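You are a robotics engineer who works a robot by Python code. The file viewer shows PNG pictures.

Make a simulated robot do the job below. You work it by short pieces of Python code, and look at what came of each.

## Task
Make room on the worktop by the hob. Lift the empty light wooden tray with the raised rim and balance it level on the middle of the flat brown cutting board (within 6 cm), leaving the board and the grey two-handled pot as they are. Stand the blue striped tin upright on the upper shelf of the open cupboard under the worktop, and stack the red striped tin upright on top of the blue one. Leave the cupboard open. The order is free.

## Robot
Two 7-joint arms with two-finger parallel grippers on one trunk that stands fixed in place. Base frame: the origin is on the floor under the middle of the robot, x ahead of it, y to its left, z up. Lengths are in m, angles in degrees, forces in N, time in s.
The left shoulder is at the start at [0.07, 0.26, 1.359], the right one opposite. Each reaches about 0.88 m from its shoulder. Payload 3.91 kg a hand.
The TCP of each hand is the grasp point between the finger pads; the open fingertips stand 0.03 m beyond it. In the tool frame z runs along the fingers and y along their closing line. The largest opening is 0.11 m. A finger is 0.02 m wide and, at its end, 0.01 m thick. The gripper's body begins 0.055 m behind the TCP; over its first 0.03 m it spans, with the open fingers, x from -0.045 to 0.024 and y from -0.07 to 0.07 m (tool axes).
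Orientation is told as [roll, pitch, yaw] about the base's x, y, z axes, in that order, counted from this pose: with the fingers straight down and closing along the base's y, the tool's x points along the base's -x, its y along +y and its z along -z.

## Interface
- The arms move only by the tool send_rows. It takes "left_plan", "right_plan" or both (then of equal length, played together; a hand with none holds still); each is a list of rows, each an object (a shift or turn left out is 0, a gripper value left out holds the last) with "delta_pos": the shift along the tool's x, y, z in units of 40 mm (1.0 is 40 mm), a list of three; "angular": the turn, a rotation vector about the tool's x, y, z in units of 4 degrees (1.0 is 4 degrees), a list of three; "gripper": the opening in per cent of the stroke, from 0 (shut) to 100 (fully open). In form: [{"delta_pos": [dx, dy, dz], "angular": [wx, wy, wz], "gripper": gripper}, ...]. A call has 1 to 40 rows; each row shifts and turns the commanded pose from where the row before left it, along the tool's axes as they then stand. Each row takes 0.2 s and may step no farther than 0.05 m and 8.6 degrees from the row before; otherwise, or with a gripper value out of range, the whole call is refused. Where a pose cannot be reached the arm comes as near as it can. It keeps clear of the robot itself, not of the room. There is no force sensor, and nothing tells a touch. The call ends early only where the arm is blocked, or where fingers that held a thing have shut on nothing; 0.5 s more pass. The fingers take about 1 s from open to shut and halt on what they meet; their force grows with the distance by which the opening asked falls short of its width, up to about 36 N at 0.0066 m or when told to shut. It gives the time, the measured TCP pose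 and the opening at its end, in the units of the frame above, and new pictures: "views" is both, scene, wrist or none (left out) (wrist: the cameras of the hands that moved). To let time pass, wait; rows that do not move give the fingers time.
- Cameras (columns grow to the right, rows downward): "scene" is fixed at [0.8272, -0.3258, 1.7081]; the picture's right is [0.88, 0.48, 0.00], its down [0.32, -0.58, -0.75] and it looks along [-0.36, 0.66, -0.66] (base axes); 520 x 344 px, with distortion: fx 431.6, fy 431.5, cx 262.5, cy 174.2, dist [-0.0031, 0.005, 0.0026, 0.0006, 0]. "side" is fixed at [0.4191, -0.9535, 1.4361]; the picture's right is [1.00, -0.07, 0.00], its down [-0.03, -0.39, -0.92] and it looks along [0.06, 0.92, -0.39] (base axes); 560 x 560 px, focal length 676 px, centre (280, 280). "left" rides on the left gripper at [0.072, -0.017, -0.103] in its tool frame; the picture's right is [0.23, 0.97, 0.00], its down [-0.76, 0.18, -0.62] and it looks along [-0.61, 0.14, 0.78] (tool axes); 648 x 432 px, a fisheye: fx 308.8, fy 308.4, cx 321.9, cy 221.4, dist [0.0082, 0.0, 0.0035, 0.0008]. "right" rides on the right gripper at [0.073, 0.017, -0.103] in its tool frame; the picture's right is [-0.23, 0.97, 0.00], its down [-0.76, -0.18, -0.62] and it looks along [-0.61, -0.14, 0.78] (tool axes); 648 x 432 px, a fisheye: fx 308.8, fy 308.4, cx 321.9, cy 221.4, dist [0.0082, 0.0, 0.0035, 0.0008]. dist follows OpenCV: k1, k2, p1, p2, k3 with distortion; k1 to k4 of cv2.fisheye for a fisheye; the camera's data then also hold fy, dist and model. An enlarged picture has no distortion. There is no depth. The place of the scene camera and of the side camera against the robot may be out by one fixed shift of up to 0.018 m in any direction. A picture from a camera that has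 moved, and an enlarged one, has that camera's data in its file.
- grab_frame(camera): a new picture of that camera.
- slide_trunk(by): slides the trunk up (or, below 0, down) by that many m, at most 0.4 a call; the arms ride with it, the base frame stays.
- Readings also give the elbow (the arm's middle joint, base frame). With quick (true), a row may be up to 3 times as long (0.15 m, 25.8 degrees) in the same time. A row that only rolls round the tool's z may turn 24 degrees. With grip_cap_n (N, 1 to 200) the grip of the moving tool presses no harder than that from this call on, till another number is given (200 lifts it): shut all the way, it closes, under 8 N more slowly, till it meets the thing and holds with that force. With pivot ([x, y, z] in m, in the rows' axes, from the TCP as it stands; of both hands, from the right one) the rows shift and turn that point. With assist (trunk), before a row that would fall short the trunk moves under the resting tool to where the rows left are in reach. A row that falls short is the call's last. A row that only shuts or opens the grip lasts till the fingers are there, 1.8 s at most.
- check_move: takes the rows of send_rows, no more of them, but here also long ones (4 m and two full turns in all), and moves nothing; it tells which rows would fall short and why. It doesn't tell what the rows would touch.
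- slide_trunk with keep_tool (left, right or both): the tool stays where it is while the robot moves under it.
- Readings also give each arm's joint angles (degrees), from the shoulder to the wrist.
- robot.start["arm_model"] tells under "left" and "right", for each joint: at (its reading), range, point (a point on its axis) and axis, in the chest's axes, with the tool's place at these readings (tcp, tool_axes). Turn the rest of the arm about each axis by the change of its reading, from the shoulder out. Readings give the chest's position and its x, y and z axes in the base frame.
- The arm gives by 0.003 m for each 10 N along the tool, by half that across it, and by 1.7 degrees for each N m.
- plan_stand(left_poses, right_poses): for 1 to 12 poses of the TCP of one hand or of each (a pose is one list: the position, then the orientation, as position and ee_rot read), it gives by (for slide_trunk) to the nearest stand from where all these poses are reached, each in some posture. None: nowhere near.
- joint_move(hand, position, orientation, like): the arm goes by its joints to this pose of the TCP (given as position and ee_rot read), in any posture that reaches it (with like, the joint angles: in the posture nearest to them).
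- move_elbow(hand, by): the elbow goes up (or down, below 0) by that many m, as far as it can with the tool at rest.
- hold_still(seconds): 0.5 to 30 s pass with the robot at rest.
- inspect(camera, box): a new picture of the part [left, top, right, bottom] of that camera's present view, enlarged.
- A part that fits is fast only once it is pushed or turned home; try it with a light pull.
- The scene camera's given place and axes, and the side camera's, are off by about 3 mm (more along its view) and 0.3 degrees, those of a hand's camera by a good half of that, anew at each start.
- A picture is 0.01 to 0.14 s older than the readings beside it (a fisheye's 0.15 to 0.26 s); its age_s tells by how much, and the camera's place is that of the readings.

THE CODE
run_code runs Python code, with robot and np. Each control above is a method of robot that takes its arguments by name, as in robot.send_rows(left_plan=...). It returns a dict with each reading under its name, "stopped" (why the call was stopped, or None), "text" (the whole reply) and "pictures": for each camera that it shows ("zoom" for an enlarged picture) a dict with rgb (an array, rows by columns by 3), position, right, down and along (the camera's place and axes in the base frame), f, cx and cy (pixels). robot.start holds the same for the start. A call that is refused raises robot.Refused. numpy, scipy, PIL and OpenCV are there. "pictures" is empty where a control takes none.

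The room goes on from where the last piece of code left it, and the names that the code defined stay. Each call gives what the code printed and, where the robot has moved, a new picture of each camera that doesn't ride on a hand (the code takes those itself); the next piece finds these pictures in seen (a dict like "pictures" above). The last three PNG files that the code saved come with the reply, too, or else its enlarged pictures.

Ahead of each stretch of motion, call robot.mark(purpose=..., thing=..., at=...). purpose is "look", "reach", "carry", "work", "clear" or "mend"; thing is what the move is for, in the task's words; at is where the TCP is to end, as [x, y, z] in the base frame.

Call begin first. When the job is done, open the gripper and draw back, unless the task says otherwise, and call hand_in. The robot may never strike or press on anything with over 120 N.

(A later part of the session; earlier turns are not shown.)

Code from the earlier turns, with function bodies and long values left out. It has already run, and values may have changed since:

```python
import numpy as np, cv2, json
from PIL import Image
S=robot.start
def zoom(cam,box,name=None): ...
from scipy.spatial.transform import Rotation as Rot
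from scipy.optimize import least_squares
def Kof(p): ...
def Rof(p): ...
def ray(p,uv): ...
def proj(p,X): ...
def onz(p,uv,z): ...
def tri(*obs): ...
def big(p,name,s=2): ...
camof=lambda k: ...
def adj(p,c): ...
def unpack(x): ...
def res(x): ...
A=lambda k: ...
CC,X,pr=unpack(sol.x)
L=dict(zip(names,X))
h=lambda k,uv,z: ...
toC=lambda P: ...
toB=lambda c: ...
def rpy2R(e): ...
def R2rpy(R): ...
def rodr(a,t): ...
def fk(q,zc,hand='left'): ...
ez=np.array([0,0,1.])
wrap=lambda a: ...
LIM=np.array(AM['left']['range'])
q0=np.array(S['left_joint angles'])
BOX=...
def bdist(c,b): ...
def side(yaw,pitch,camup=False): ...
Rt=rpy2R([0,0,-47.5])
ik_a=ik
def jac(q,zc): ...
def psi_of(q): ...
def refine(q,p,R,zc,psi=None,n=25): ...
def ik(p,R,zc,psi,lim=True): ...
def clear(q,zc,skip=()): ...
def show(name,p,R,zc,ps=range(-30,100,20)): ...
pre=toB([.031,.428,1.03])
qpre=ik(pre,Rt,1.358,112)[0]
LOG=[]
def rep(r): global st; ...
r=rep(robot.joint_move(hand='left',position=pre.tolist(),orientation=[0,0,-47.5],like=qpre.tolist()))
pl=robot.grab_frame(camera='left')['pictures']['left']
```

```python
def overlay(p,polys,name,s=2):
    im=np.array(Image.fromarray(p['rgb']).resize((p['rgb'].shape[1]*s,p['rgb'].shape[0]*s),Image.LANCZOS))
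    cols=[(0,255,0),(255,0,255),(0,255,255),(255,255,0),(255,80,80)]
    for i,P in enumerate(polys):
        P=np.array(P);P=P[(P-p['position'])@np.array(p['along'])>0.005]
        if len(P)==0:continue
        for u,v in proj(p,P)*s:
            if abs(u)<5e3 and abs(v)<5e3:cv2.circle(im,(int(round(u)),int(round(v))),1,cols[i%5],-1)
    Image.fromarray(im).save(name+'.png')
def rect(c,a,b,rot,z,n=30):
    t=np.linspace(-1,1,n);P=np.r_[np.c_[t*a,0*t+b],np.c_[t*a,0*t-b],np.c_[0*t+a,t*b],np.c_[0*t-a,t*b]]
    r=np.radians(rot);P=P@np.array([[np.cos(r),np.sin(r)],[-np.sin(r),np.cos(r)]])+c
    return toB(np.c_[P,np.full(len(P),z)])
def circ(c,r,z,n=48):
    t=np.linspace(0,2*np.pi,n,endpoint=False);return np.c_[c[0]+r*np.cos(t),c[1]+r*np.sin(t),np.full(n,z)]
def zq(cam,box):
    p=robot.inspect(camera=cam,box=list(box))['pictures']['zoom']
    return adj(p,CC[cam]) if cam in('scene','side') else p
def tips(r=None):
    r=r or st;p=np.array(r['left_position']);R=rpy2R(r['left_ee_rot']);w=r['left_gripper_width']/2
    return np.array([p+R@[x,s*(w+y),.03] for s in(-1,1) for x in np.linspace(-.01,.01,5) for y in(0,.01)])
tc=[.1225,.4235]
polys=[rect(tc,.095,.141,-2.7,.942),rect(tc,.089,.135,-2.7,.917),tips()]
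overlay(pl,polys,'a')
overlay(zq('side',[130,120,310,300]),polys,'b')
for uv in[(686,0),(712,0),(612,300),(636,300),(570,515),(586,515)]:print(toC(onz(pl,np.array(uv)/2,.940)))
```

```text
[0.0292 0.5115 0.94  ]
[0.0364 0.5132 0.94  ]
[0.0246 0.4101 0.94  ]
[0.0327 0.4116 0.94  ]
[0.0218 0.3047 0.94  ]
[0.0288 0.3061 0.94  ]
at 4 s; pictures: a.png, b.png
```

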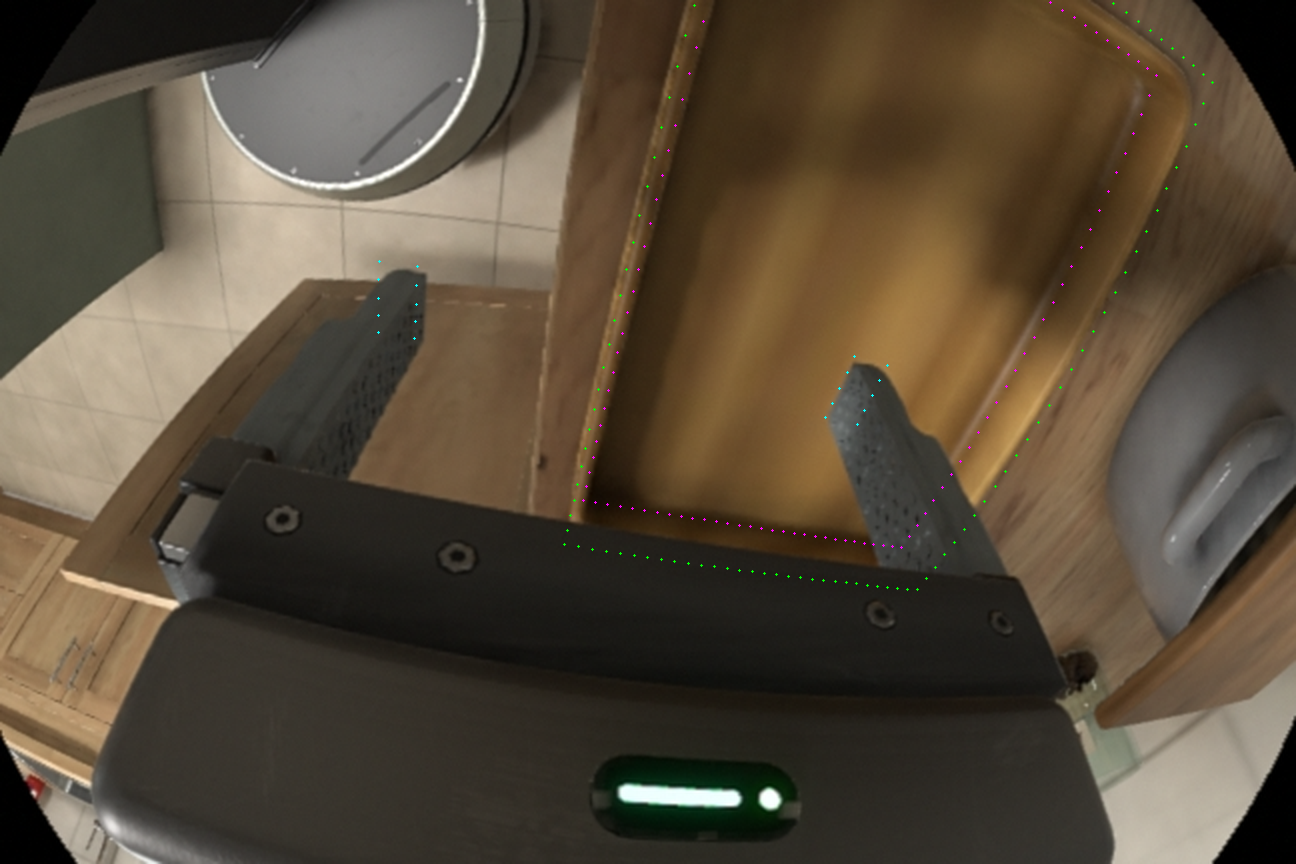

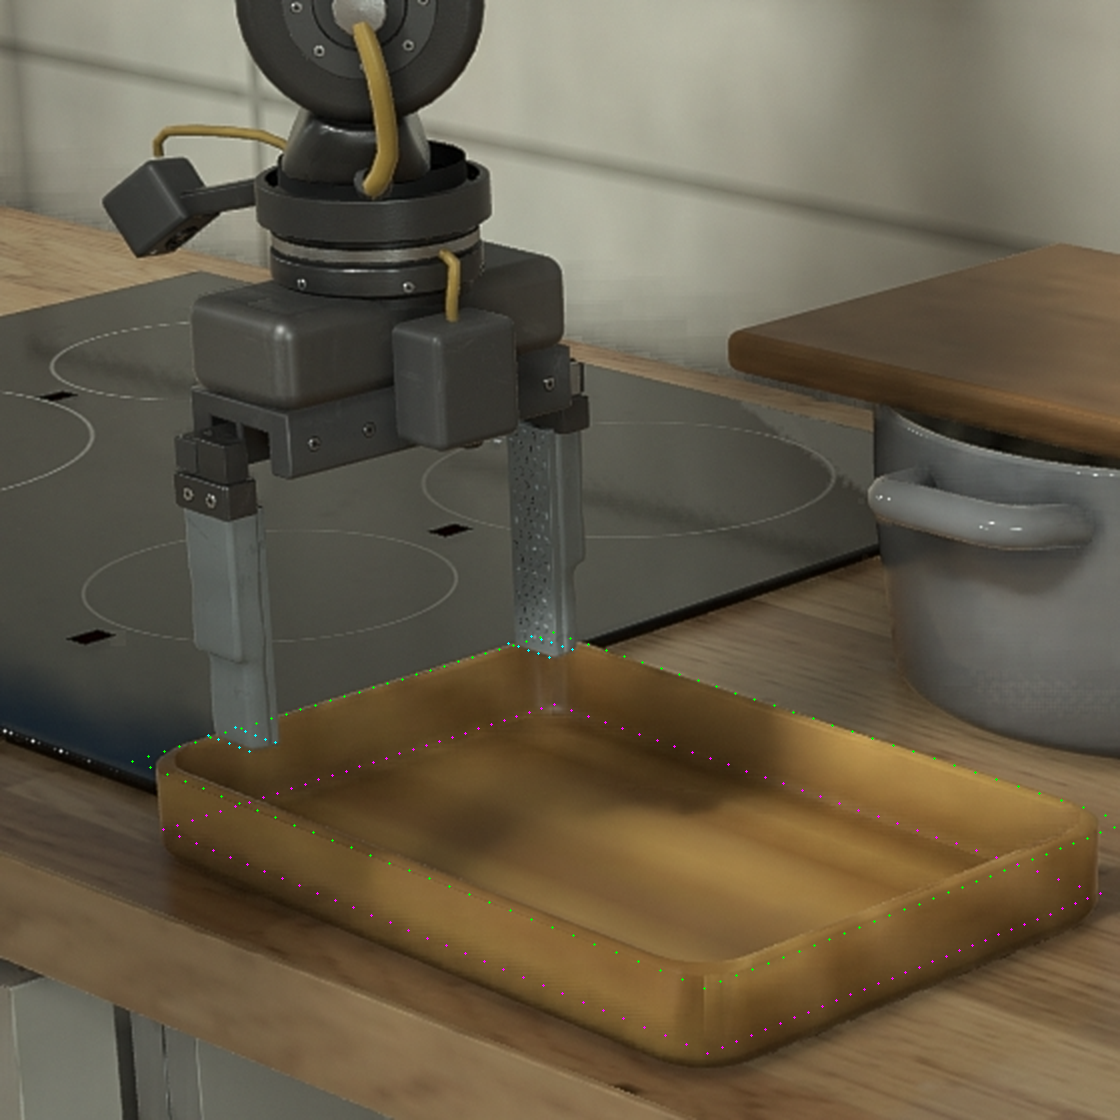

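```python
from scipy.spatial.transform import Slerp
from scipy.ndimage import gaussian_filter1d
def cur(): return np.array(st['left_position']),rpy2R(st['left_ee_rot'])
def path(wps,step=.035,astep=6,blend=.02,start=None,ramp=2,endramp=None):
    p,R=start or cur();P=np.array([p]+[w[0] for w in wps]);Rs=Rot.from_matrix([R]+[w[1] for w in wps])
    seg=[max(np.linalg.norm(P[i+1]-P[i]),np.degrees((Rs[i].inv()*Rs[i+1]).magnitude())/astep*step,1e-6) for i in range(len(wps))]
    s=np.r_[0,np.cumsum(seg)];N=600;t=np.linspace(0,s[-1],N)
    D=np.c_[np.array([np.interp(t,s,P[:,k]) for k in range(3)]).T,(Rs[0].inv()*Slerp(s,Rs)(np.minimum(t,s[-1]))).as_rotvec()]
    if len(wps)>1 and blend>0:
        E=np.r_[2*D[0]-D[:0:-1],D,2*D[-1]-D[-2::-1]];D=gaussian_filter1d(E,blend/s[-1]*N,axis=0,truncate=2.5)[N-1:2*N-1]
    er=ramp if endramp is None else endramp;n=1
    while True:
        i=np.arange(n);w=np.minimum(1,np.minimum((i+1)/(ramp+1),(n-i)/(er+1)))
        if w.sum()*step>=s[-1]:break
        n+=1
    tt=np.cumsum(w)/w.sum()*s[-1]
    Q=np.array([np.interp(tt,t,D[:,k]) for k in range(6)]).T
    return [(x[:3],R@Rot.from_rotvec(x[3:]).as_matrix()) for x in Q]
def torows(poses,grip=None,start=None):
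    p,R=start or cur();rows=[]
    for i,(p2,R2) in enumerate(poses):
        row={'delta_pos':(R.T@(p2-p)/.04).tolist(),'angular':(np.degrees(Rot.from_matrix(R.T@R2).as_rotvec())/4).tolist()}
        if grip and i in grip:row['gripper']=grip[i]
        rows.append(row);p,R=p2,R2
    return rows
g=toB([.030,.428,.950])
ps=path([(g,Rt)],step=.02);rows=torows(ps,{0:32})
print(len(rows),robot.check_move(left_plan=rows)['text'])
rep(robot.send_rows(left_plan=rows))
if st['stopped'] is None and np.linalg.norm(cur()[0]-g)<.003:
    rep(robot.send_rows(left_plan=[{'gripper':0}]))
overlay(zq('side',[130,140,310,320]),[rect(tc,.095,.141,-2.7,.942),tips()],'b')
pl_g=robot.grab_frame(camera='left')['pictures']['left'];big(pl_g,'a')
```

```text
7 every row is in reach
t 6.2 stopped None pos [0.3415, 0.3066, 0.9492] C [0.0304 0.4271 0.9492] rot [-0.1, 0.0, -47.7] w 0.035
  q [  83.6   47.6 -119.4  129.7  -65.2  -24.5  120.2] psi 114 elbow [0.3432, 0.52, 1.3139] zc 1.3596 (0.175, 'wrist-worktop')
t 7.0 stopped None pos [0.3417, 0.3068, 0.9491] C [0.0307 0.4271 0.9491] rot [0.2, 0.1, -47.5] w 0.0059
  q [  83.5   47.6 -119.5  129.7  -65.2  -24.7  120.4] psi 114 elbow [0.3432, 0.52, 1.3139] zc 1.3596 (0.174, 'wrist-worktop')
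at 7 s; pictures: scene, side, b.png, a.png
```

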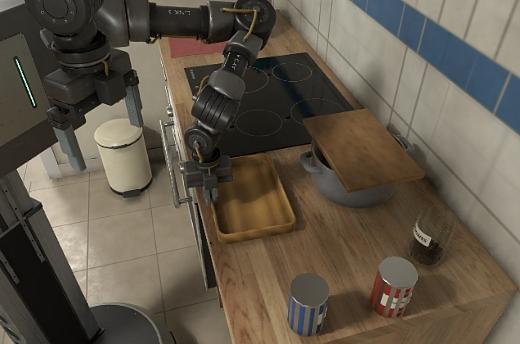

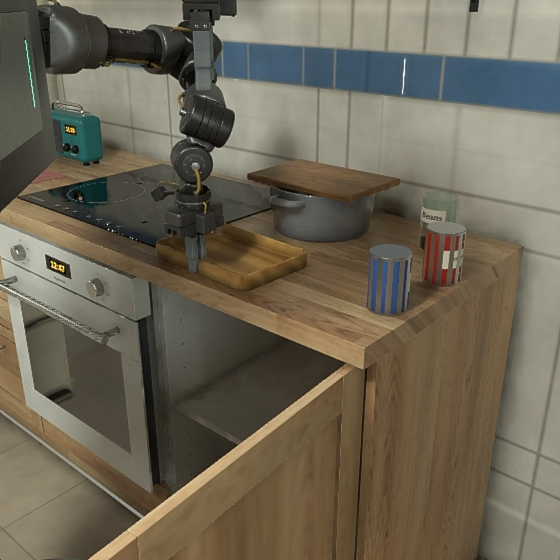

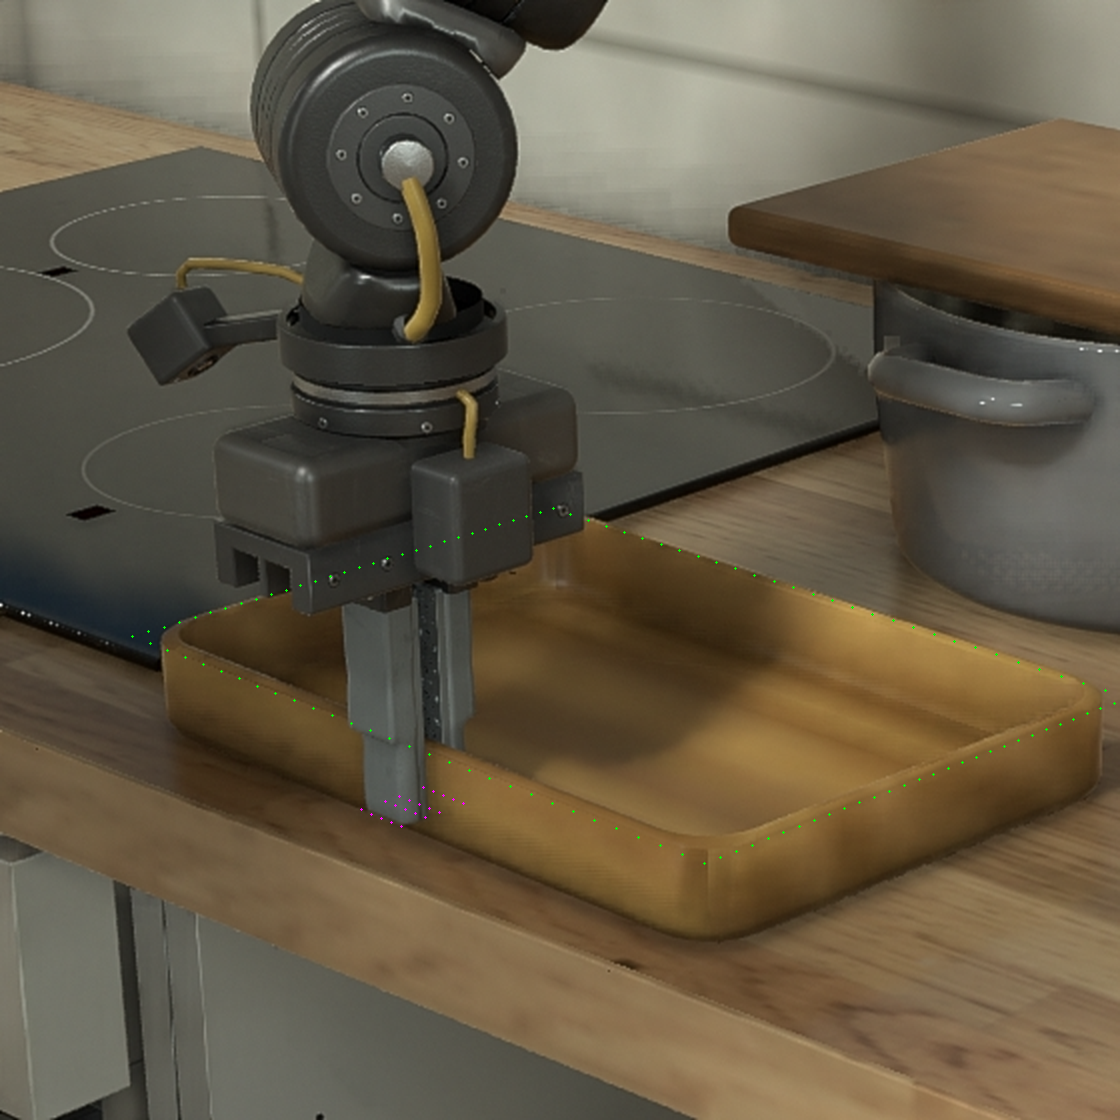

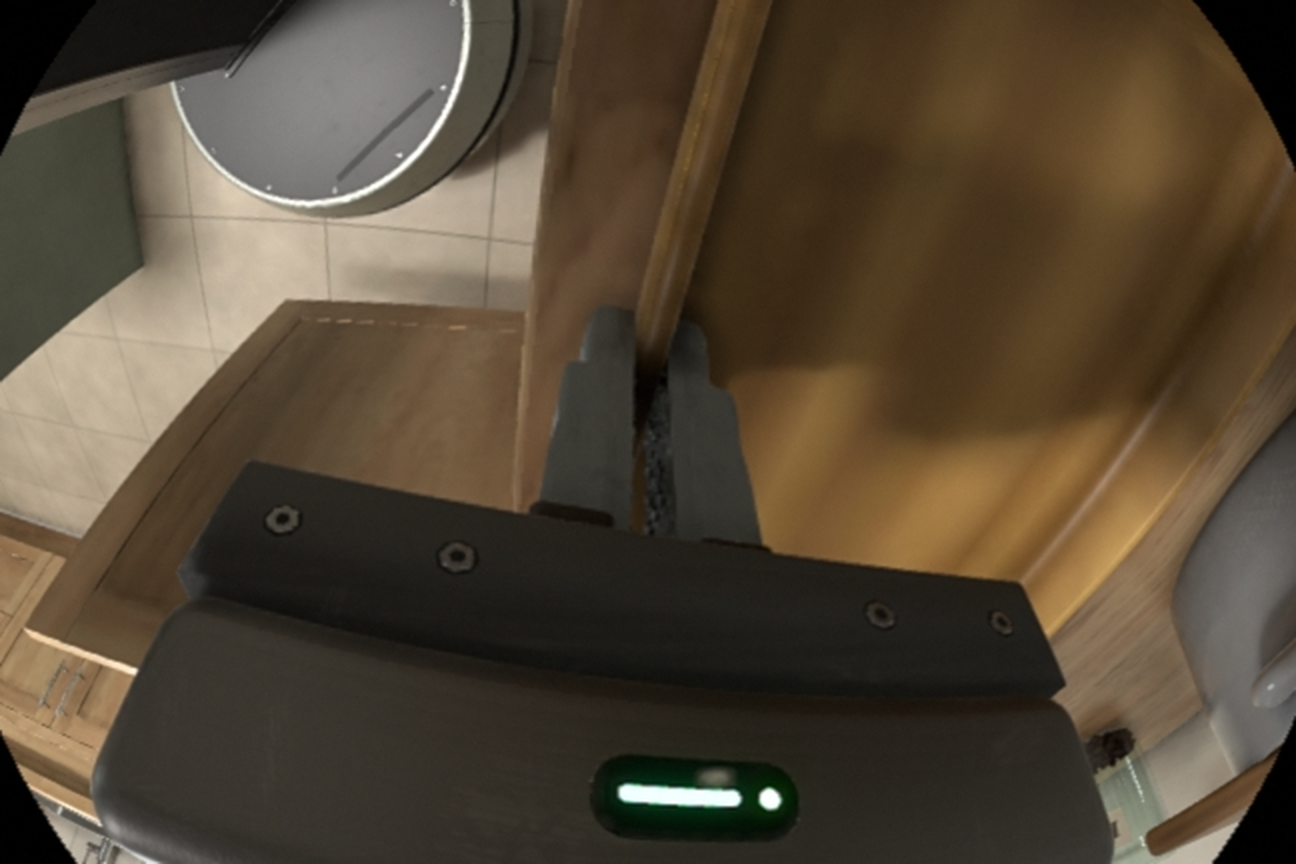

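```python
pg_tray,Rg_tray=cur()
robot.mark(purpose='carry',thing='light wooden tray',at=toB([.3315,.415,1.076]).tolist())
ps=path([(toB([.033,.427,1.04]),Rt),(toB([.075,.425,1.112]),Rt)],step=.028);rows=torows(ps)
c=robot.check_move(left_plan=rows)['text'];print(len(rows),c)
if c.startswith('every'):
    rep(robot.send_rows(left_plan=rows))
def held(P,pg,Rg):
    p,R=cur();return (np.array(P)-pg)@Rg@R.T+p
T=held(rect(tc,.095,.141,-2.7,.942),pg_tray,Rg_tray)
zs1=zq('side',[145,90,335,280]);overlay(zs1,[T,tips()],'b')
zs2=zq('scene',[180,80,360,210]);overlay(zs2,[T,tips()],'a')
```

```text
9 every row is in reach
t 9.2 stopped None pos [0.3741, 0.339, 1.1113] C [0.0764 0.4268 1.1113] rot [-0.8, 0.1, -47.6] w 0.0055
  q [ 113.    54.7 -117.9  136.7  -74.2    3.4  121.6] psi 105 elbow [0.2943, 0.5544, 1.4372] zc 1.3598 (0.281, 'wrist-board')
at 9 s; pictures: scene, side, b.png, a.png
```

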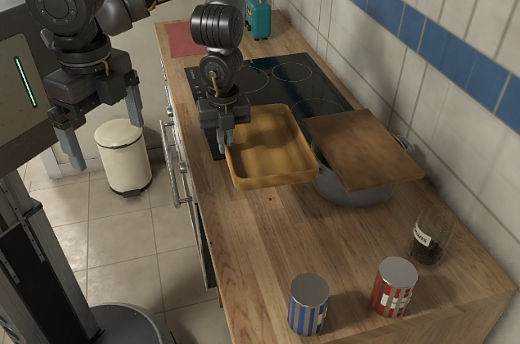

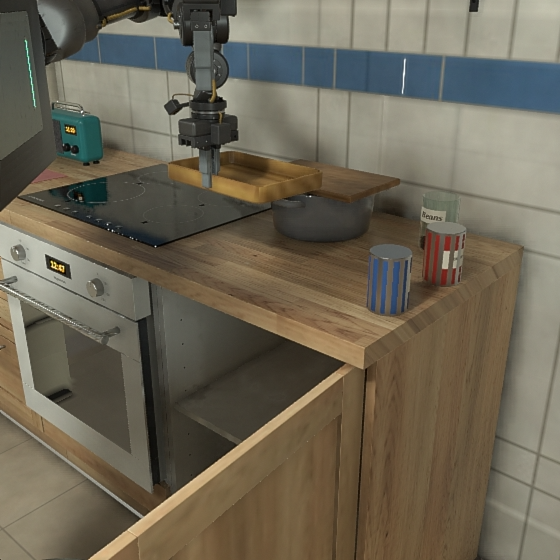

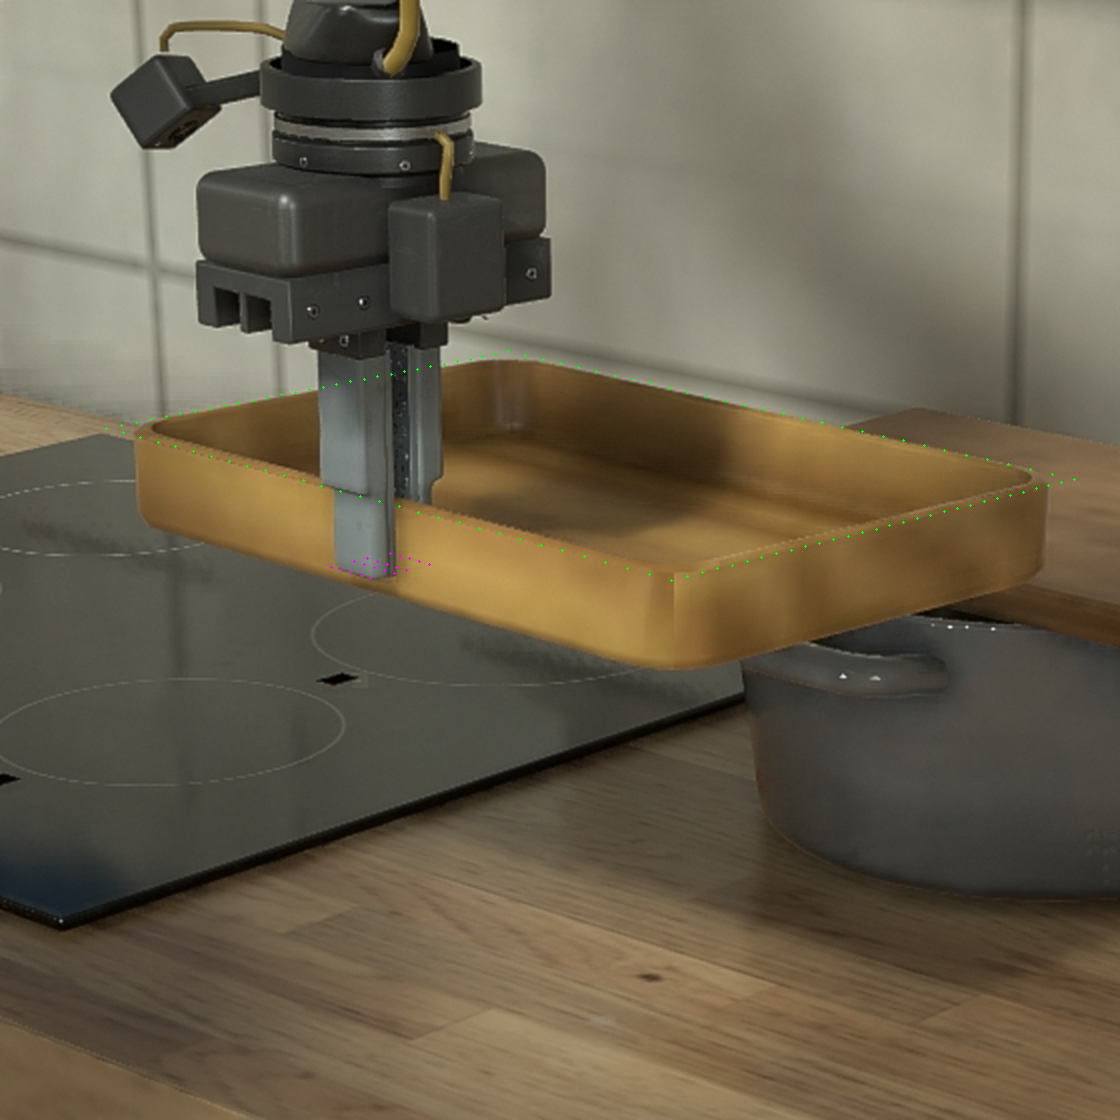

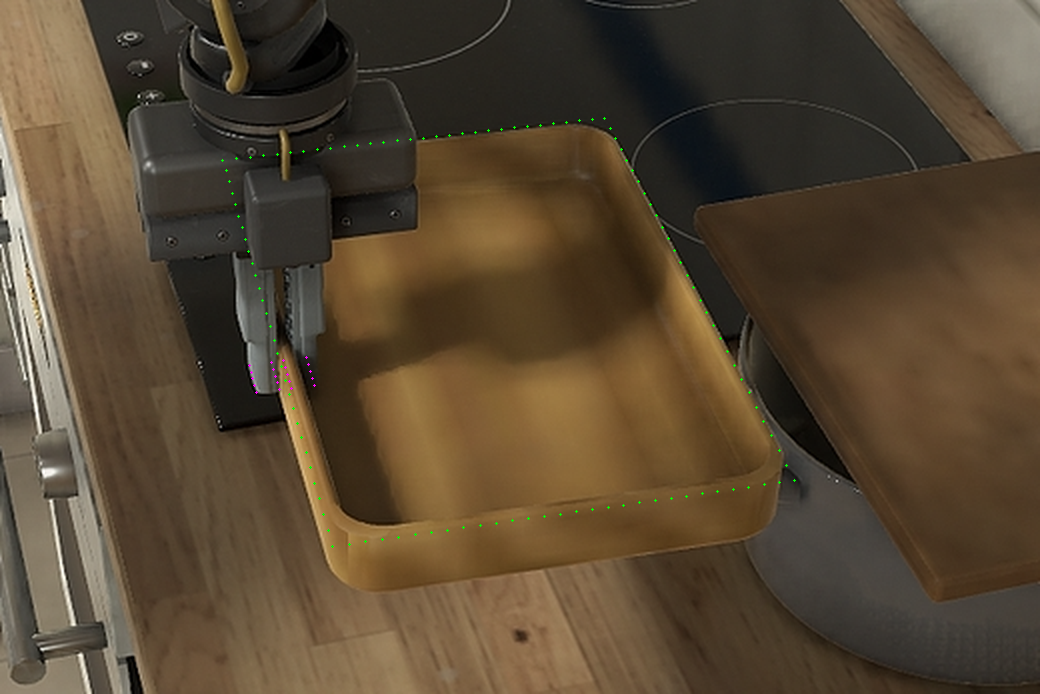

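```python
Rp=rpy2R([0,0,-44.8])
ps=path([(toB([.331,.415,1.112]),Rp),(toB([.331,.415,1.0752]),Rp)],step=.03,blend=.012,endramp=5);rows=torows(ps)
c=robot.check_move(left_plan=rows)['text'];print(len(rows),c)
if c.startswith('every'):
    rep(robot.send_rows(left_plan=rows))
T=held(rect(tc,.095,.141,-2.7,.942),pg_tray,Rg_tray);Bd=rect([.423,.4157],.1,.149,0,1.035)
overlay(zq('side',[235,100,415,280]),[T,Bd],'b')
overlay(zq('scene',[270,80,450,210]),[T,Bd],'a')
big(robot.grab_frame(camera='left')['pictures']['left'],'c')
```

```text
14 every row is in reach
t 12.4 stopped None pos [0.5643, 0.5109, 1.0769] C [0.3324 0.4129 1.0769] rot [0.5, -0.1, -44.8] w 0.0055
  q [ 105.3   48.9 -126.1   72.9  -69.1   16.1   69.1] psi 116 elbow [0.3321, 0.5286, 1.4128] zc 1.3581 (0.142, 'wrist-board')
at 12 s; pictures: scene, side, b.png, a.png, c.png
```

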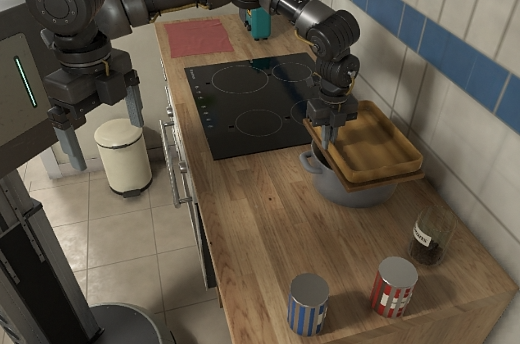

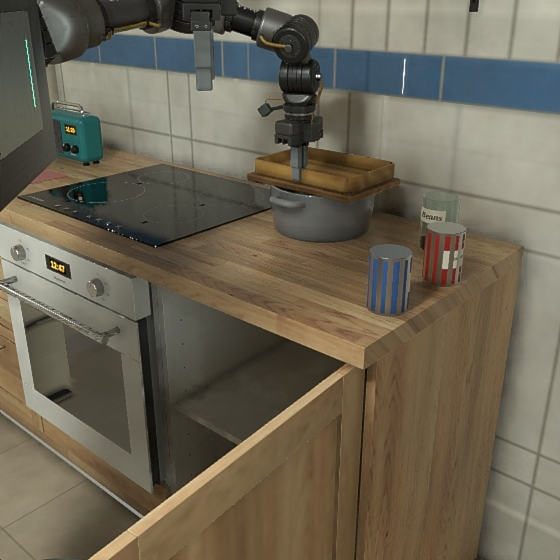

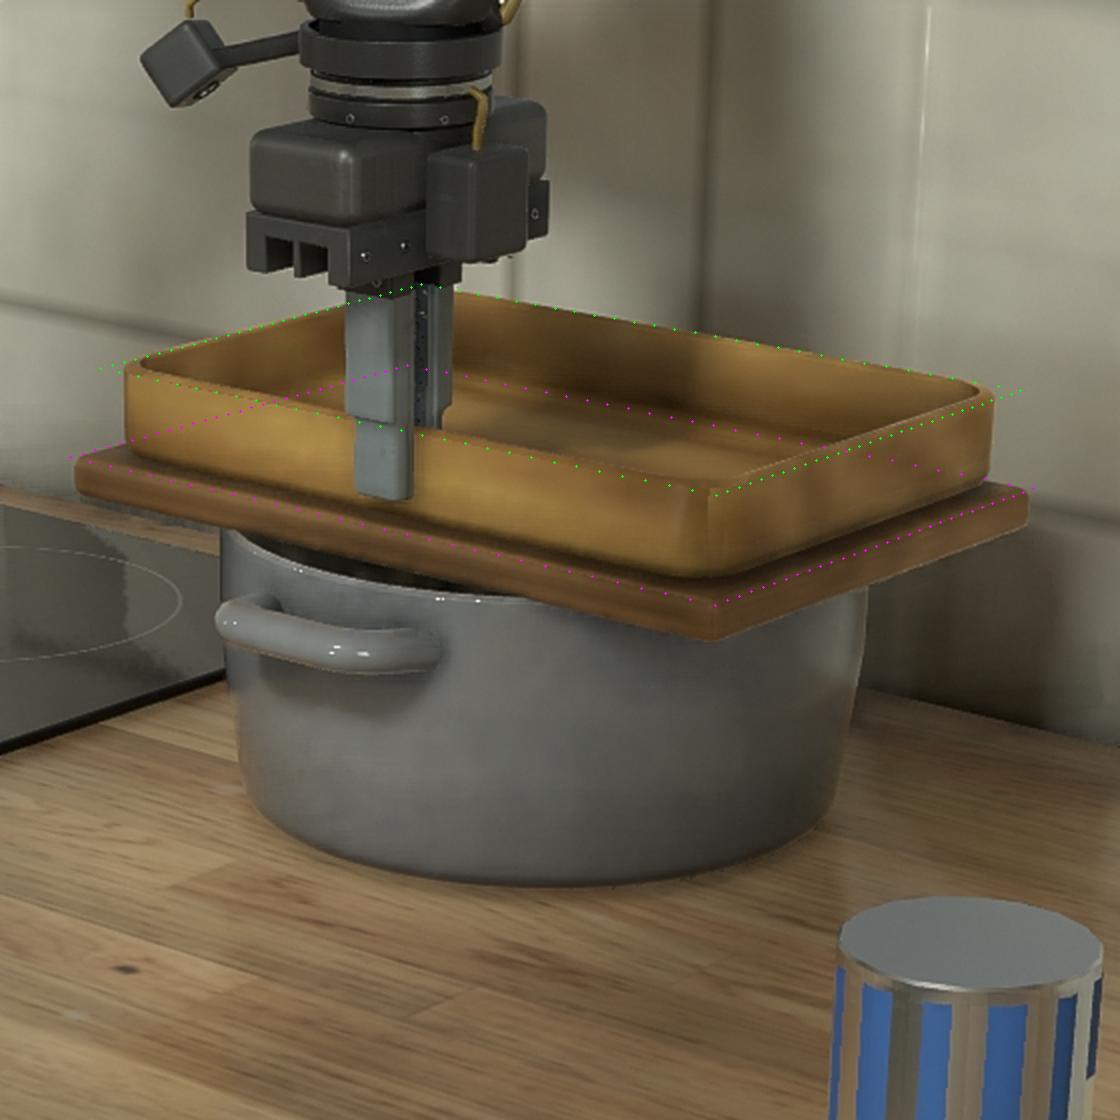

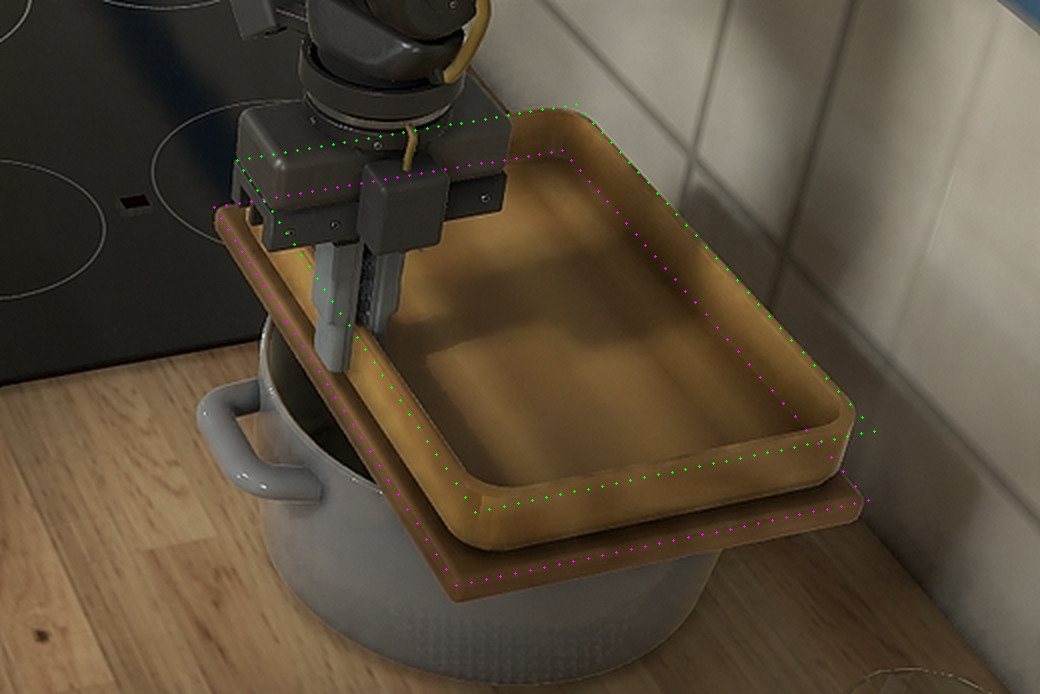

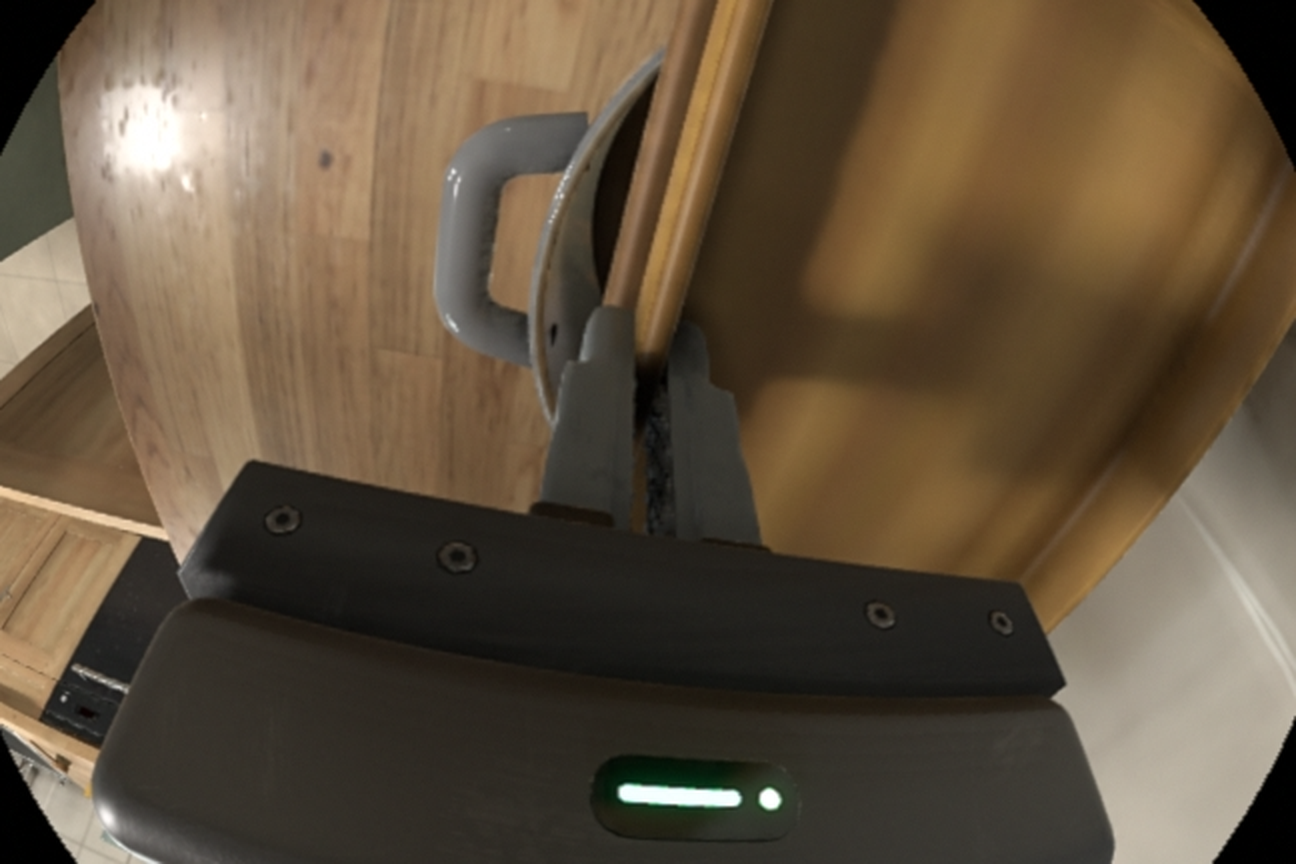

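```python
p,R=cur()
rep(robot.send_rows(left_plan=torows([(p+[0,0,-.003],R)])))
robot.mark(purpose='clear',thing='light wooden tray',at=toB([.27,.40,1.15]).tolist())
p,R=cur()
ps=path([(p+[0,0,.058],R),(toB([.27,.40,1.15]),R)],step=.03,blend=.012)
rows=[{'gripper':35}]+torows(ps,{0:100})
c=robot.check_move(left_plan=rows)['text'];print(len(rows),c)
if c.startswith('every'):
    rep(robot.send_rows(left_plan=rows))
overlay(zq('side',[235,100,415,280]),[rect([.423,.4157],.095,.141,0,1.067),Bd],'b')
Rb=side(-10,20);gb=np.r_[L['blue'][:2],.982]-.008*Rb[:,2];preb=gb-.125*Rb[:,2]
qa=np.array(st['left_joint angles'])
for s in(-10,0):
    qb=ik(preb,Rb,1.358,s)[0];print(s,np.round(qb))
    for t in np.linspace(0,1,11):
        qq=qa+(qb-qa)*t;p,R,pt,_=fk(qq,1.358);print('   ',np.round(toC(p),3),np.round(R2rpy(R)),np.round(pt[3],2),clear(qq,1.358))
```

```text
t 12.9 stopped None pos [0.5638, 0.5104, 1.0768] C [0.3317 0.4129 1.0768] rot [0.6, 0.0, -45.0] w 0.0055
  q [ 105.2   49.  -126.    73.2  -69.    15.7   69.2] psi 116 elbow [0.3321, 0.5286, 1.4128] zc 1.3582 (0.141, 'wrist-board')
8 every row is in reach
t 15.5 stopped None pos [0.5274, 0.46, 1.148] C [0.2703 0.4032 1.148 ] rot [0.5, 0.0, -44.8] w 0.1096
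  q [ 117.5   51.  -126.2   91.4  -75.4   16.    82.2] psi 111 elbow [0.3073, 0.5405, 1.4615] zc 1.3585 (0.22, 'wrist-board')
-10 [  0.  -7.  -9. 115.   2. -47.  -8.]
    [0.27  0.402 1.149] [  1.   0. -45.] [0.31 0.54 1.46] (0.135, 'body-board')
    [0.222 0.298 1.111] [  3.  -8. -66.] [0.35 0.51 1.42] (0.098, 'body-board')
    [0.143 0.202 1.08 ] [  8. -18. -85.] [0.38 0.48 1.37] (0.133, 'body-board')
    [0.049 0.124 1.07 ] [  16.  -30. -101.] [0.4  0.44 1.31] (0.172, 'body-worktop')
    [-0.04   0.065  1.086] [  30.  -41. -116.] [0.4  0.41 1.25] (0.166, 'cam-worktop')
    [-0.102  0.025  1.123] [  48.  -51. -129.] [0.38 0.38 1.18] (0.169, 'cam-worktop')
    [-0.121  0.002  1.165] [  69.  -59. -139.] [0.35 0.34 1.12] (0.147, 'upper-worktop')
    [-0.095 -0.002  1.191] [  86.  -67. -143.] [0.31 0.31 1.06] (0.092, 'upper-worktop')
    [-0.035  0.017  1.179] [  92.  -76. -132.] [0.25 0.28 1.02] (0.065, 'upper-worktop')
    [0.032 0.068 1.122] [ 41. -82. -66.] [0.18 0.24 0.99] (0.095, 'upper-worktop')
    [0.078 0.158 1.027] [ -0. -70. -10.] [0.1  0.21 0.98] (0.06, 'cam-worktop')
0 [  1.  -0. -15. 115.   8. -47.  -4.]
    [0.27  0.402 1.149] [  1.   0. -45.] [0.31 0.54 1.46] (0.135, 'body-board')
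    [0.225 0.302 1.109] [  3.  -8. -65.] [0.35 0.51 1.42] (0.095, 'body-board')
    [0.153 0.21  1.076] [  7. -18. -82.] [0.38 0.48 1.37] (0.119, 'body-board')
    [0.065 0.134 1.063] [ 16. -30. -98.] [0.39 0.45 1.32] (0.166, 'body-worktop')
    [-0.019  0.075  1.074] [  28.  -41. -111.] [0.39 0.43 1.25] (0.155, 'body-worktop')
    [-0.079  0.035  1.105] [  45.  -51. -123.] [0.38 0.4  1.19] (0.153, 'cam-worktop')
    [-0.1    0.012  1.141] [  63.  -60. -131.] [0.35 0.37 1.13] (0.153, 'upper-worktop')
    [-0.08   0.007  1.165] [  79.  -68. -134.] [0.31 0.34 1.07] (0.099, 'upper-worktop')
    [-0.029  0.025  1.157] [  81.  -76. -121.] [0.25 0.31 1.03] (0.06, 'upper-worktop')
    [0.032 0.074 1.109] [ 35. -81. -60.] [0.18 0.28 1.  ] (0.073, 'upper-worktop')
    [0.078 0.158 1.027] [ -0. -70. -10.] [0.11 0.25 0.98] (0.06, 'cam-worktop')
at 15 s; pictures: scene, side, b.png
```

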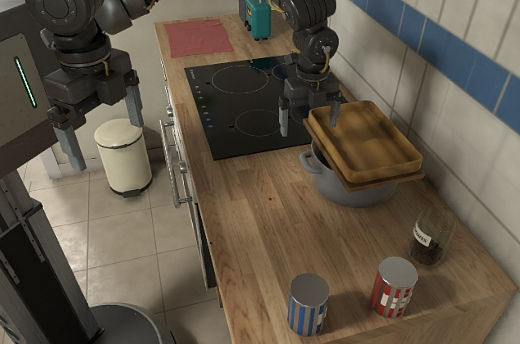

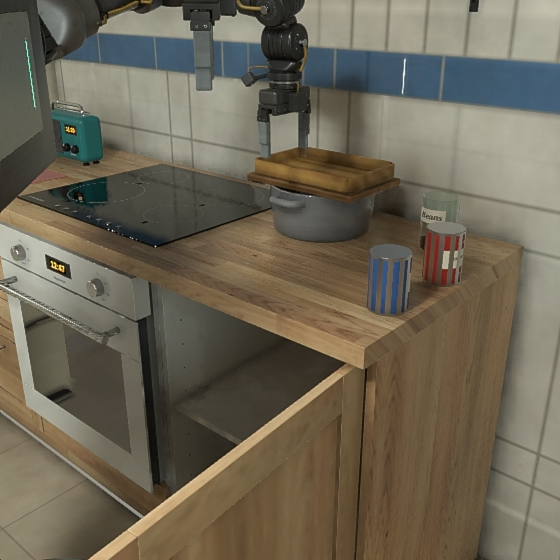

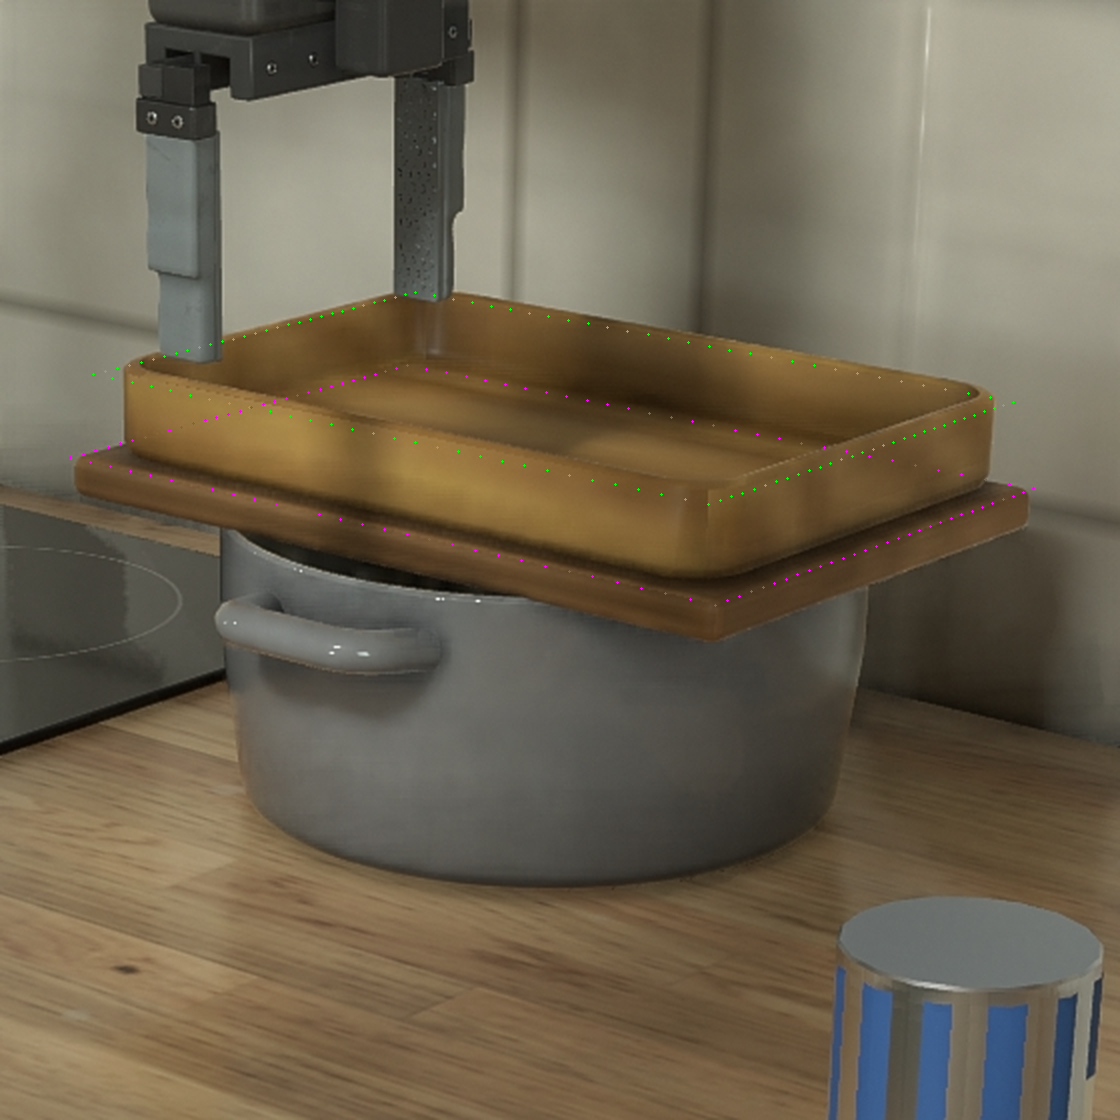

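```python
def sim(q,poses,zc,W=np.ones(7)):
    out=[];q=np.array(q,float)
    for p,R in poses:
        for i in range(6):
            pp,RR,J=jac(q,zc);e=np.r_[p-pp,Rot.from_matrix(R@RR.T).as_rotvec()]
            JW=J/W;q=q+np.degrees(JW.T@np.linalg.solve(J@JW.T+1e-6*np.eye(6),e))*(.5 if i==0 else 1)
        out.append(q.copy())
    return out
for a,b in zip(LOG[:-1],LOG[1:]):
    s=(np.array(a['left_position']),rpy2R(a['left_ee_rot']))
    qs=sim(a['left_joint angles'],path([(np.array(b['left_position']),rpy2R(b['left_ee_rot']))],start=s,step=.02),b['chest position'][2])
    print(np.round(qs[-1]),round(psi_of(qs[-1])),'| real',np.round(b['left_joint angles']),round(psi_of(np.array(b['left_joint angles']))))
ps=path([(preb,Rb)],astep=7.5);print(len(ps))
for q in sim(qa,ps,1.358)[::2]:print(np.round(q),round(psi_of(q)))
print(robot.check_move(left_plan=torows(ps))['text'])
```

```text
[  83.   48. -119.  129.  -65.  -25.  120.] 114 | real [  84.   48. -119.  130.  -65.  -24.  120.] 114
[  83.   48. -120.  130.  -65.  -25.  120.] 114 | real [  84.   48. -120.  130.  -65.  -25.  120.] 114
[ 109.   56. -113.  137.  -77.    3.  121.] 102 | real [ 113.   55. -118.  137.  -74.    3.  122.] 105
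[ 105.   49. -126.   73.  -69.   16.   69.] 116 | real [ 105.   49. -126.   73.  -69.   16.   69.] 116
[ 105.   49. -126.   73.  -69.   16.   69.] 116 | real [ 105.   49. -126.   73.  -69.   16.   69.] 116
[ 115.   52. -122.   91.  -78.   14.   81.] 108 | real [ 118.   51. -126.   91.  -75.   16.   82.] 111
13
[ 117.   52. -125.   94.  -73.   14.   85.] 110
[ 113.   56. -121.  105.  -64.    4.   99.] 107
[ 107.   57. -118.  115.  -52.  -12.  110.] 106
[  98.   55. -117.  121.  -39.  -32.  116.] 109
[  85.   50. -115.  123.  -18.  -52.  108.] 111
[  68.   41. -118.  119.   41.  -63.   63.] 114
[  61.   32. -119.  113.   70.  -61.   43.] 111
every row is in reach
at 15 s; pictures: scene, side
```

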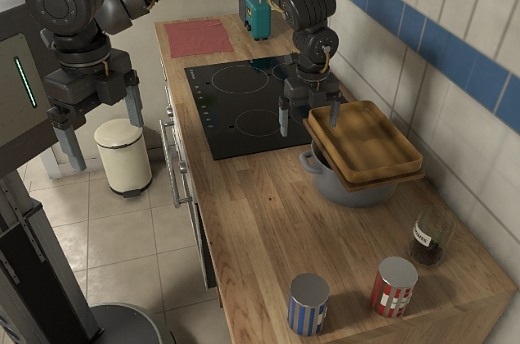

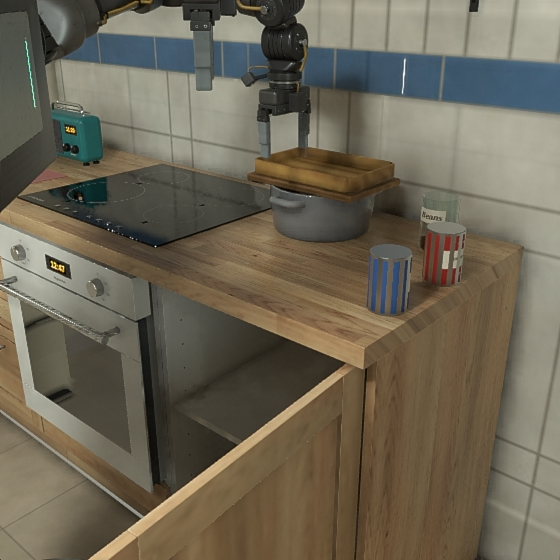

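```python
qb=ik(preb,Rb,1.358,-5)[0]
pa=cur()[0];pm=(pa+preb)/2+[-.01,0,.01]
def cost(qm):
    r=[(qm-(qa+qb)/2)/100*.1]
    for t in np.linspace(.1,.9,9):
        qq=qa+(qm-qa)*2*t if t<=.5 else qm+(qb-qm)*(2*t-1)
        r.append(fk(qq,1.358)[0]-(pa+(preb-pa)*t+np.array([-.015,0,.02])*np.sin(np.pi*t)))
    return np.concatenate(r)
qm=least_squares(cost,(qa+qb)/2,bounds=(LIM[:,0]+8,LIM[:,1]-8)).x;print(np.round(qm),psi_of(qm))
for a,b in((qa,qm),(qm,qb)):
    for t in np.linspace(0,1,6):
        qq=a+(b-a)*t;p,R,pt,_=fk(qq,1.358);print('   ',np.round(p,3),np.round(toC(p),3),np.round(R2rpy(R)),np.round(pt[3],2),clear(qq,1.358))
```

```text
[ 32.  68. -22. 115. -64.  -6.  38.] 69.29365437884245
    [0.528 0.459 1.149] [0.27  0.402 1.149] [  1.   0. -45.] [0.31 0.54 1.46] (0.135, 'body-board')
    [0.53  0.385 1.104] [0.219 0.348 1.104] [ -3. -11. -59.] [0.31 0.55 1.39] (0.081, 'body-board')
    [0.526 0.339 1.084] [0.184 0.319 1.084] [ -1. -22. -69.] [0.3  0.56 1.33] (0.074, 'body-board')
    [0.524 0.325 1.083] [0.172 0.311 1.083] [  7. -31. -77.] [0.27 0.58 1.29] (0.082, 'body-board')
    [0.521 0.342 1.094] [0.182 0.325 1.094] [ 19. -34. -84.] [0.22 0.59 1.25] (0.09, 'body-board')
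    [0.516 0.381 1.115] [0.206 0.356 1.115] [ 32. -32. -91.] [0.18 0.61 1.24] (0.093, 'cam-board')
    [0.516 0.381 1.115] [0.206 0.356 1.115] [ 32. -32. -91.] [0.18 0.61 1.24] (0.093, 'cam-board')
    [0.557 0.285 1.105] [0.167 0.259 1.105] [  48.  -42. -101.] [0.2  0.56 1.16] (0.106, 'cam-board')
    [0.581 0.217 1.106] [0.135 0.194 1.106] [  62.  -52. -105.] [0.2  0.49 1.09] (0.113, 'upper-worktop')
    [0.592 0.18  1.101] [0.117 0.16  1.101] [  69.  -63. -100.] [0.18 0.41 1.03] (0.056, 'upper-worktop')
    [0.59  0.163 1.075] [0.104 0.15  1.075] [ 51. -73. -71.] [0.14 0.32 0.99] (0.065, 'upper-worktop')
    [0.566 0.151 1.027] [0.078 0.158 1.027] [  0. -70. -10.] [0.1  0.23 0.98] (0.06, 'cam-worktop')
at 15 s; pictures: none, as the robot has not moved
```

```python
sl=Slerp([0,1],Rot.from_matrix([cur()[1],Rb]))
def cost(qm):
    r=[(qm-(qa+qb)/2)/100*.12]
    for t in np.linspace(.1,.9,9):
        qq=qa+(qm-qa)*2*t if t<=.5 else qm+(qb-qm)*(2*t-1)
        p,R,_,_=fk(qq,1.358)
        r.append(p-(pa+(preb-pa)*t+np.array([-.015,0,.02])*np.sin(np.pi*t)))
        r.append(.1*(sl(t).inv()*Rot.from_matrix(R)).as_rotvec())
    return np.concatenate(r)
qm=least_squares(cost,(qa+qb)/2,bounds=(LIM[:,0]+8,LIM[:,1]-8)).x;print(np.round(qm),psi_of(qm))
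for a,b in((qa,qm),(qm,qb)):
    for t in np.linspace(0,1,6):
        qq=a+(b-a)*t;p,R,pt,_=fk(qq,1.358);print('   ',np.round(p,3),np.round(toC(p),3),np.round(R[:,2],2),np.round(R[:,1],2),np.round(pt[3],2),np.round(pt[5],2),clear(qq,1.358))
```

```text
[ 33.  66. -27. 125. -63. -36.  93.] 71.05851816784326
    [0.528 0.459 1.149] [0.27  0.402 1.149] [ 0.01  0.01 -1.  ] [0.71 0.71 0.01] [0.31 0.54 1.46] [0.53 0.46 1.34] (0.135, 'body-board')
    [0.534 0.391 1.098] [0.226 0.35  1.098] [ 0.1  -0.11 -0.99] [0.77 0.64 0.  ] [0.31 0.55 1.39] [0.52 0.41 1.29] (0.081, 'body-board')
    [0.535 0.345 1.074] [0.194 0.317 1.074] [ 0.22 -0.22 -0.95] [0.76 0.65 0.03] [0.3  0.56 1.33] [0.49 0.39 1.25] (0.072, 'body-board')
    [0.535 0.33  1.072] [0.183 0.307 1.072] [ 0.39 -0.28 -0.88] [0.69 0.72 0.07] [0.27 0.57 1.28] [0.46 0.38 1.24] (0.081, 'body-board')
    [0.533 0.347 1.086] [0.194 0.319 1.086] [ 0.56 -0.26 -0.79] [0.56 0.82 0.13] [0.23 0.59 1.25] [0.43 0.4  1.24] (0.088, 'body-board')
    [0.525 0.387 1.113] [0.216 0.354 1.113] [ 0.72 -0.14 -0.68] [0.37 0.91 0.2 ] [0.18 0.6  1.23] [0.39 0.41 1.24] (0.099, 'body-board')
    [0.525 0.387 1.113] [0.216 0.354 1.113] [ 0.72 -0.14 -0.68] [0.37 0.91 0.2 ] [0.18 0.6  1.23] [0.39 0.41 1.24] (0.099, 'body-board')
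    [0.554 0.287 1.102] [0.166 0.262 1.102] [ 0.77 -0.35 -0.54] [0.49 0.86 0.16] [0.2  0.55 1.15] [0.41 0.35 1.2 ] (0.114, 'body-board')
    [0.571 0.215 1.102] [0.127 0.2   1.102] [ 0.82 -0.43 -0.37] [0.51 0.85 0.13] [0.2  0.49 1.08] [0.42 0.3  1.17] (0.11, 'upper-worktop')
    [0.581 0.175 1.098] [0.106 0.164 1.098] [ 0.88 -0.4  -0.26] [0.44 0.89 0.1 ] [0.18 0.41 1.03] [0.41 0.25 1.15] (0.054, 'upper-worktop')
    [0.582 0.158 1.074] [0.095 0.152 1.074] [ 0.92 -0.29 -0.24] [0.32 0.95 0.05] [0.15 0.32 0.99] [0.41 0.21 1.12] (0.066, 'upper-worktop')
    [0.566 0.151 1.027] [0.078 0.158 1.027] [ 0.93 -0.16 -0.34] [0.17 0.98 0.  ] [0.1  0.23 0.98] [0.39 0.18 1.09] (0.06, 'cam-worktop')
at 15 s; pictures: none, as the robot has not moved
```

```python
robot.mark(purpose='reach',thing='blue striped tin',at=gb.tolist())
p,R,_,_=fk(qm,1.358)
rep(robot.joint_move(hand='left',position=p.tolist(),orientation=R2rpy(R).tolist(),like=qm.tolist()))
if st['stopped'] is None:
    rep(robot.joint_move(hand='left',position=preb.tolist(),orientation=R2rpy(Rb).tolist(),like=qb.tolist()))
tins=[np.r_[circ(L[n],.037,1.017),circ(L[n],.037,.91)] for n in('blue','red')]
pl=robot.grab_frame(camera='left')['pictures']['left'];overlay(pl,tins,'a')
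overlay(zq('side',[230,130,480,380]),tins+[tips()],'b')
```

```text
t 18.9 stopped None pos [0.5259, 0.3879, 1.1125] C [0.218  0.3535 1.1125] rot [15.6, -44.7, -33.4] w 0.1096
  q [ 32.7  66.1 -27.2 125.  -62.9 -34.9  93. ] psi 71 elbow [0.1851, 0.5994, 1.2355] zc 1.3587 (0.195, 'wrist-board')
t 21.2 stopped None pos [0.5658, 0.1502, 1.0274] C [0.0775 0.1577 1.0274] rot [-0.2, -70.1, -9.9] w 0.1096
  q [  8.7  16.1 -35.8 115.1  23.7 -47.9   8.4] psi 28 elbow [0.1542, 0.3445, 0.9982] zc 1.3584 (0.054, 'upper-worktop')
at 21 s; pictures: scene, side, a.png, b.png
```

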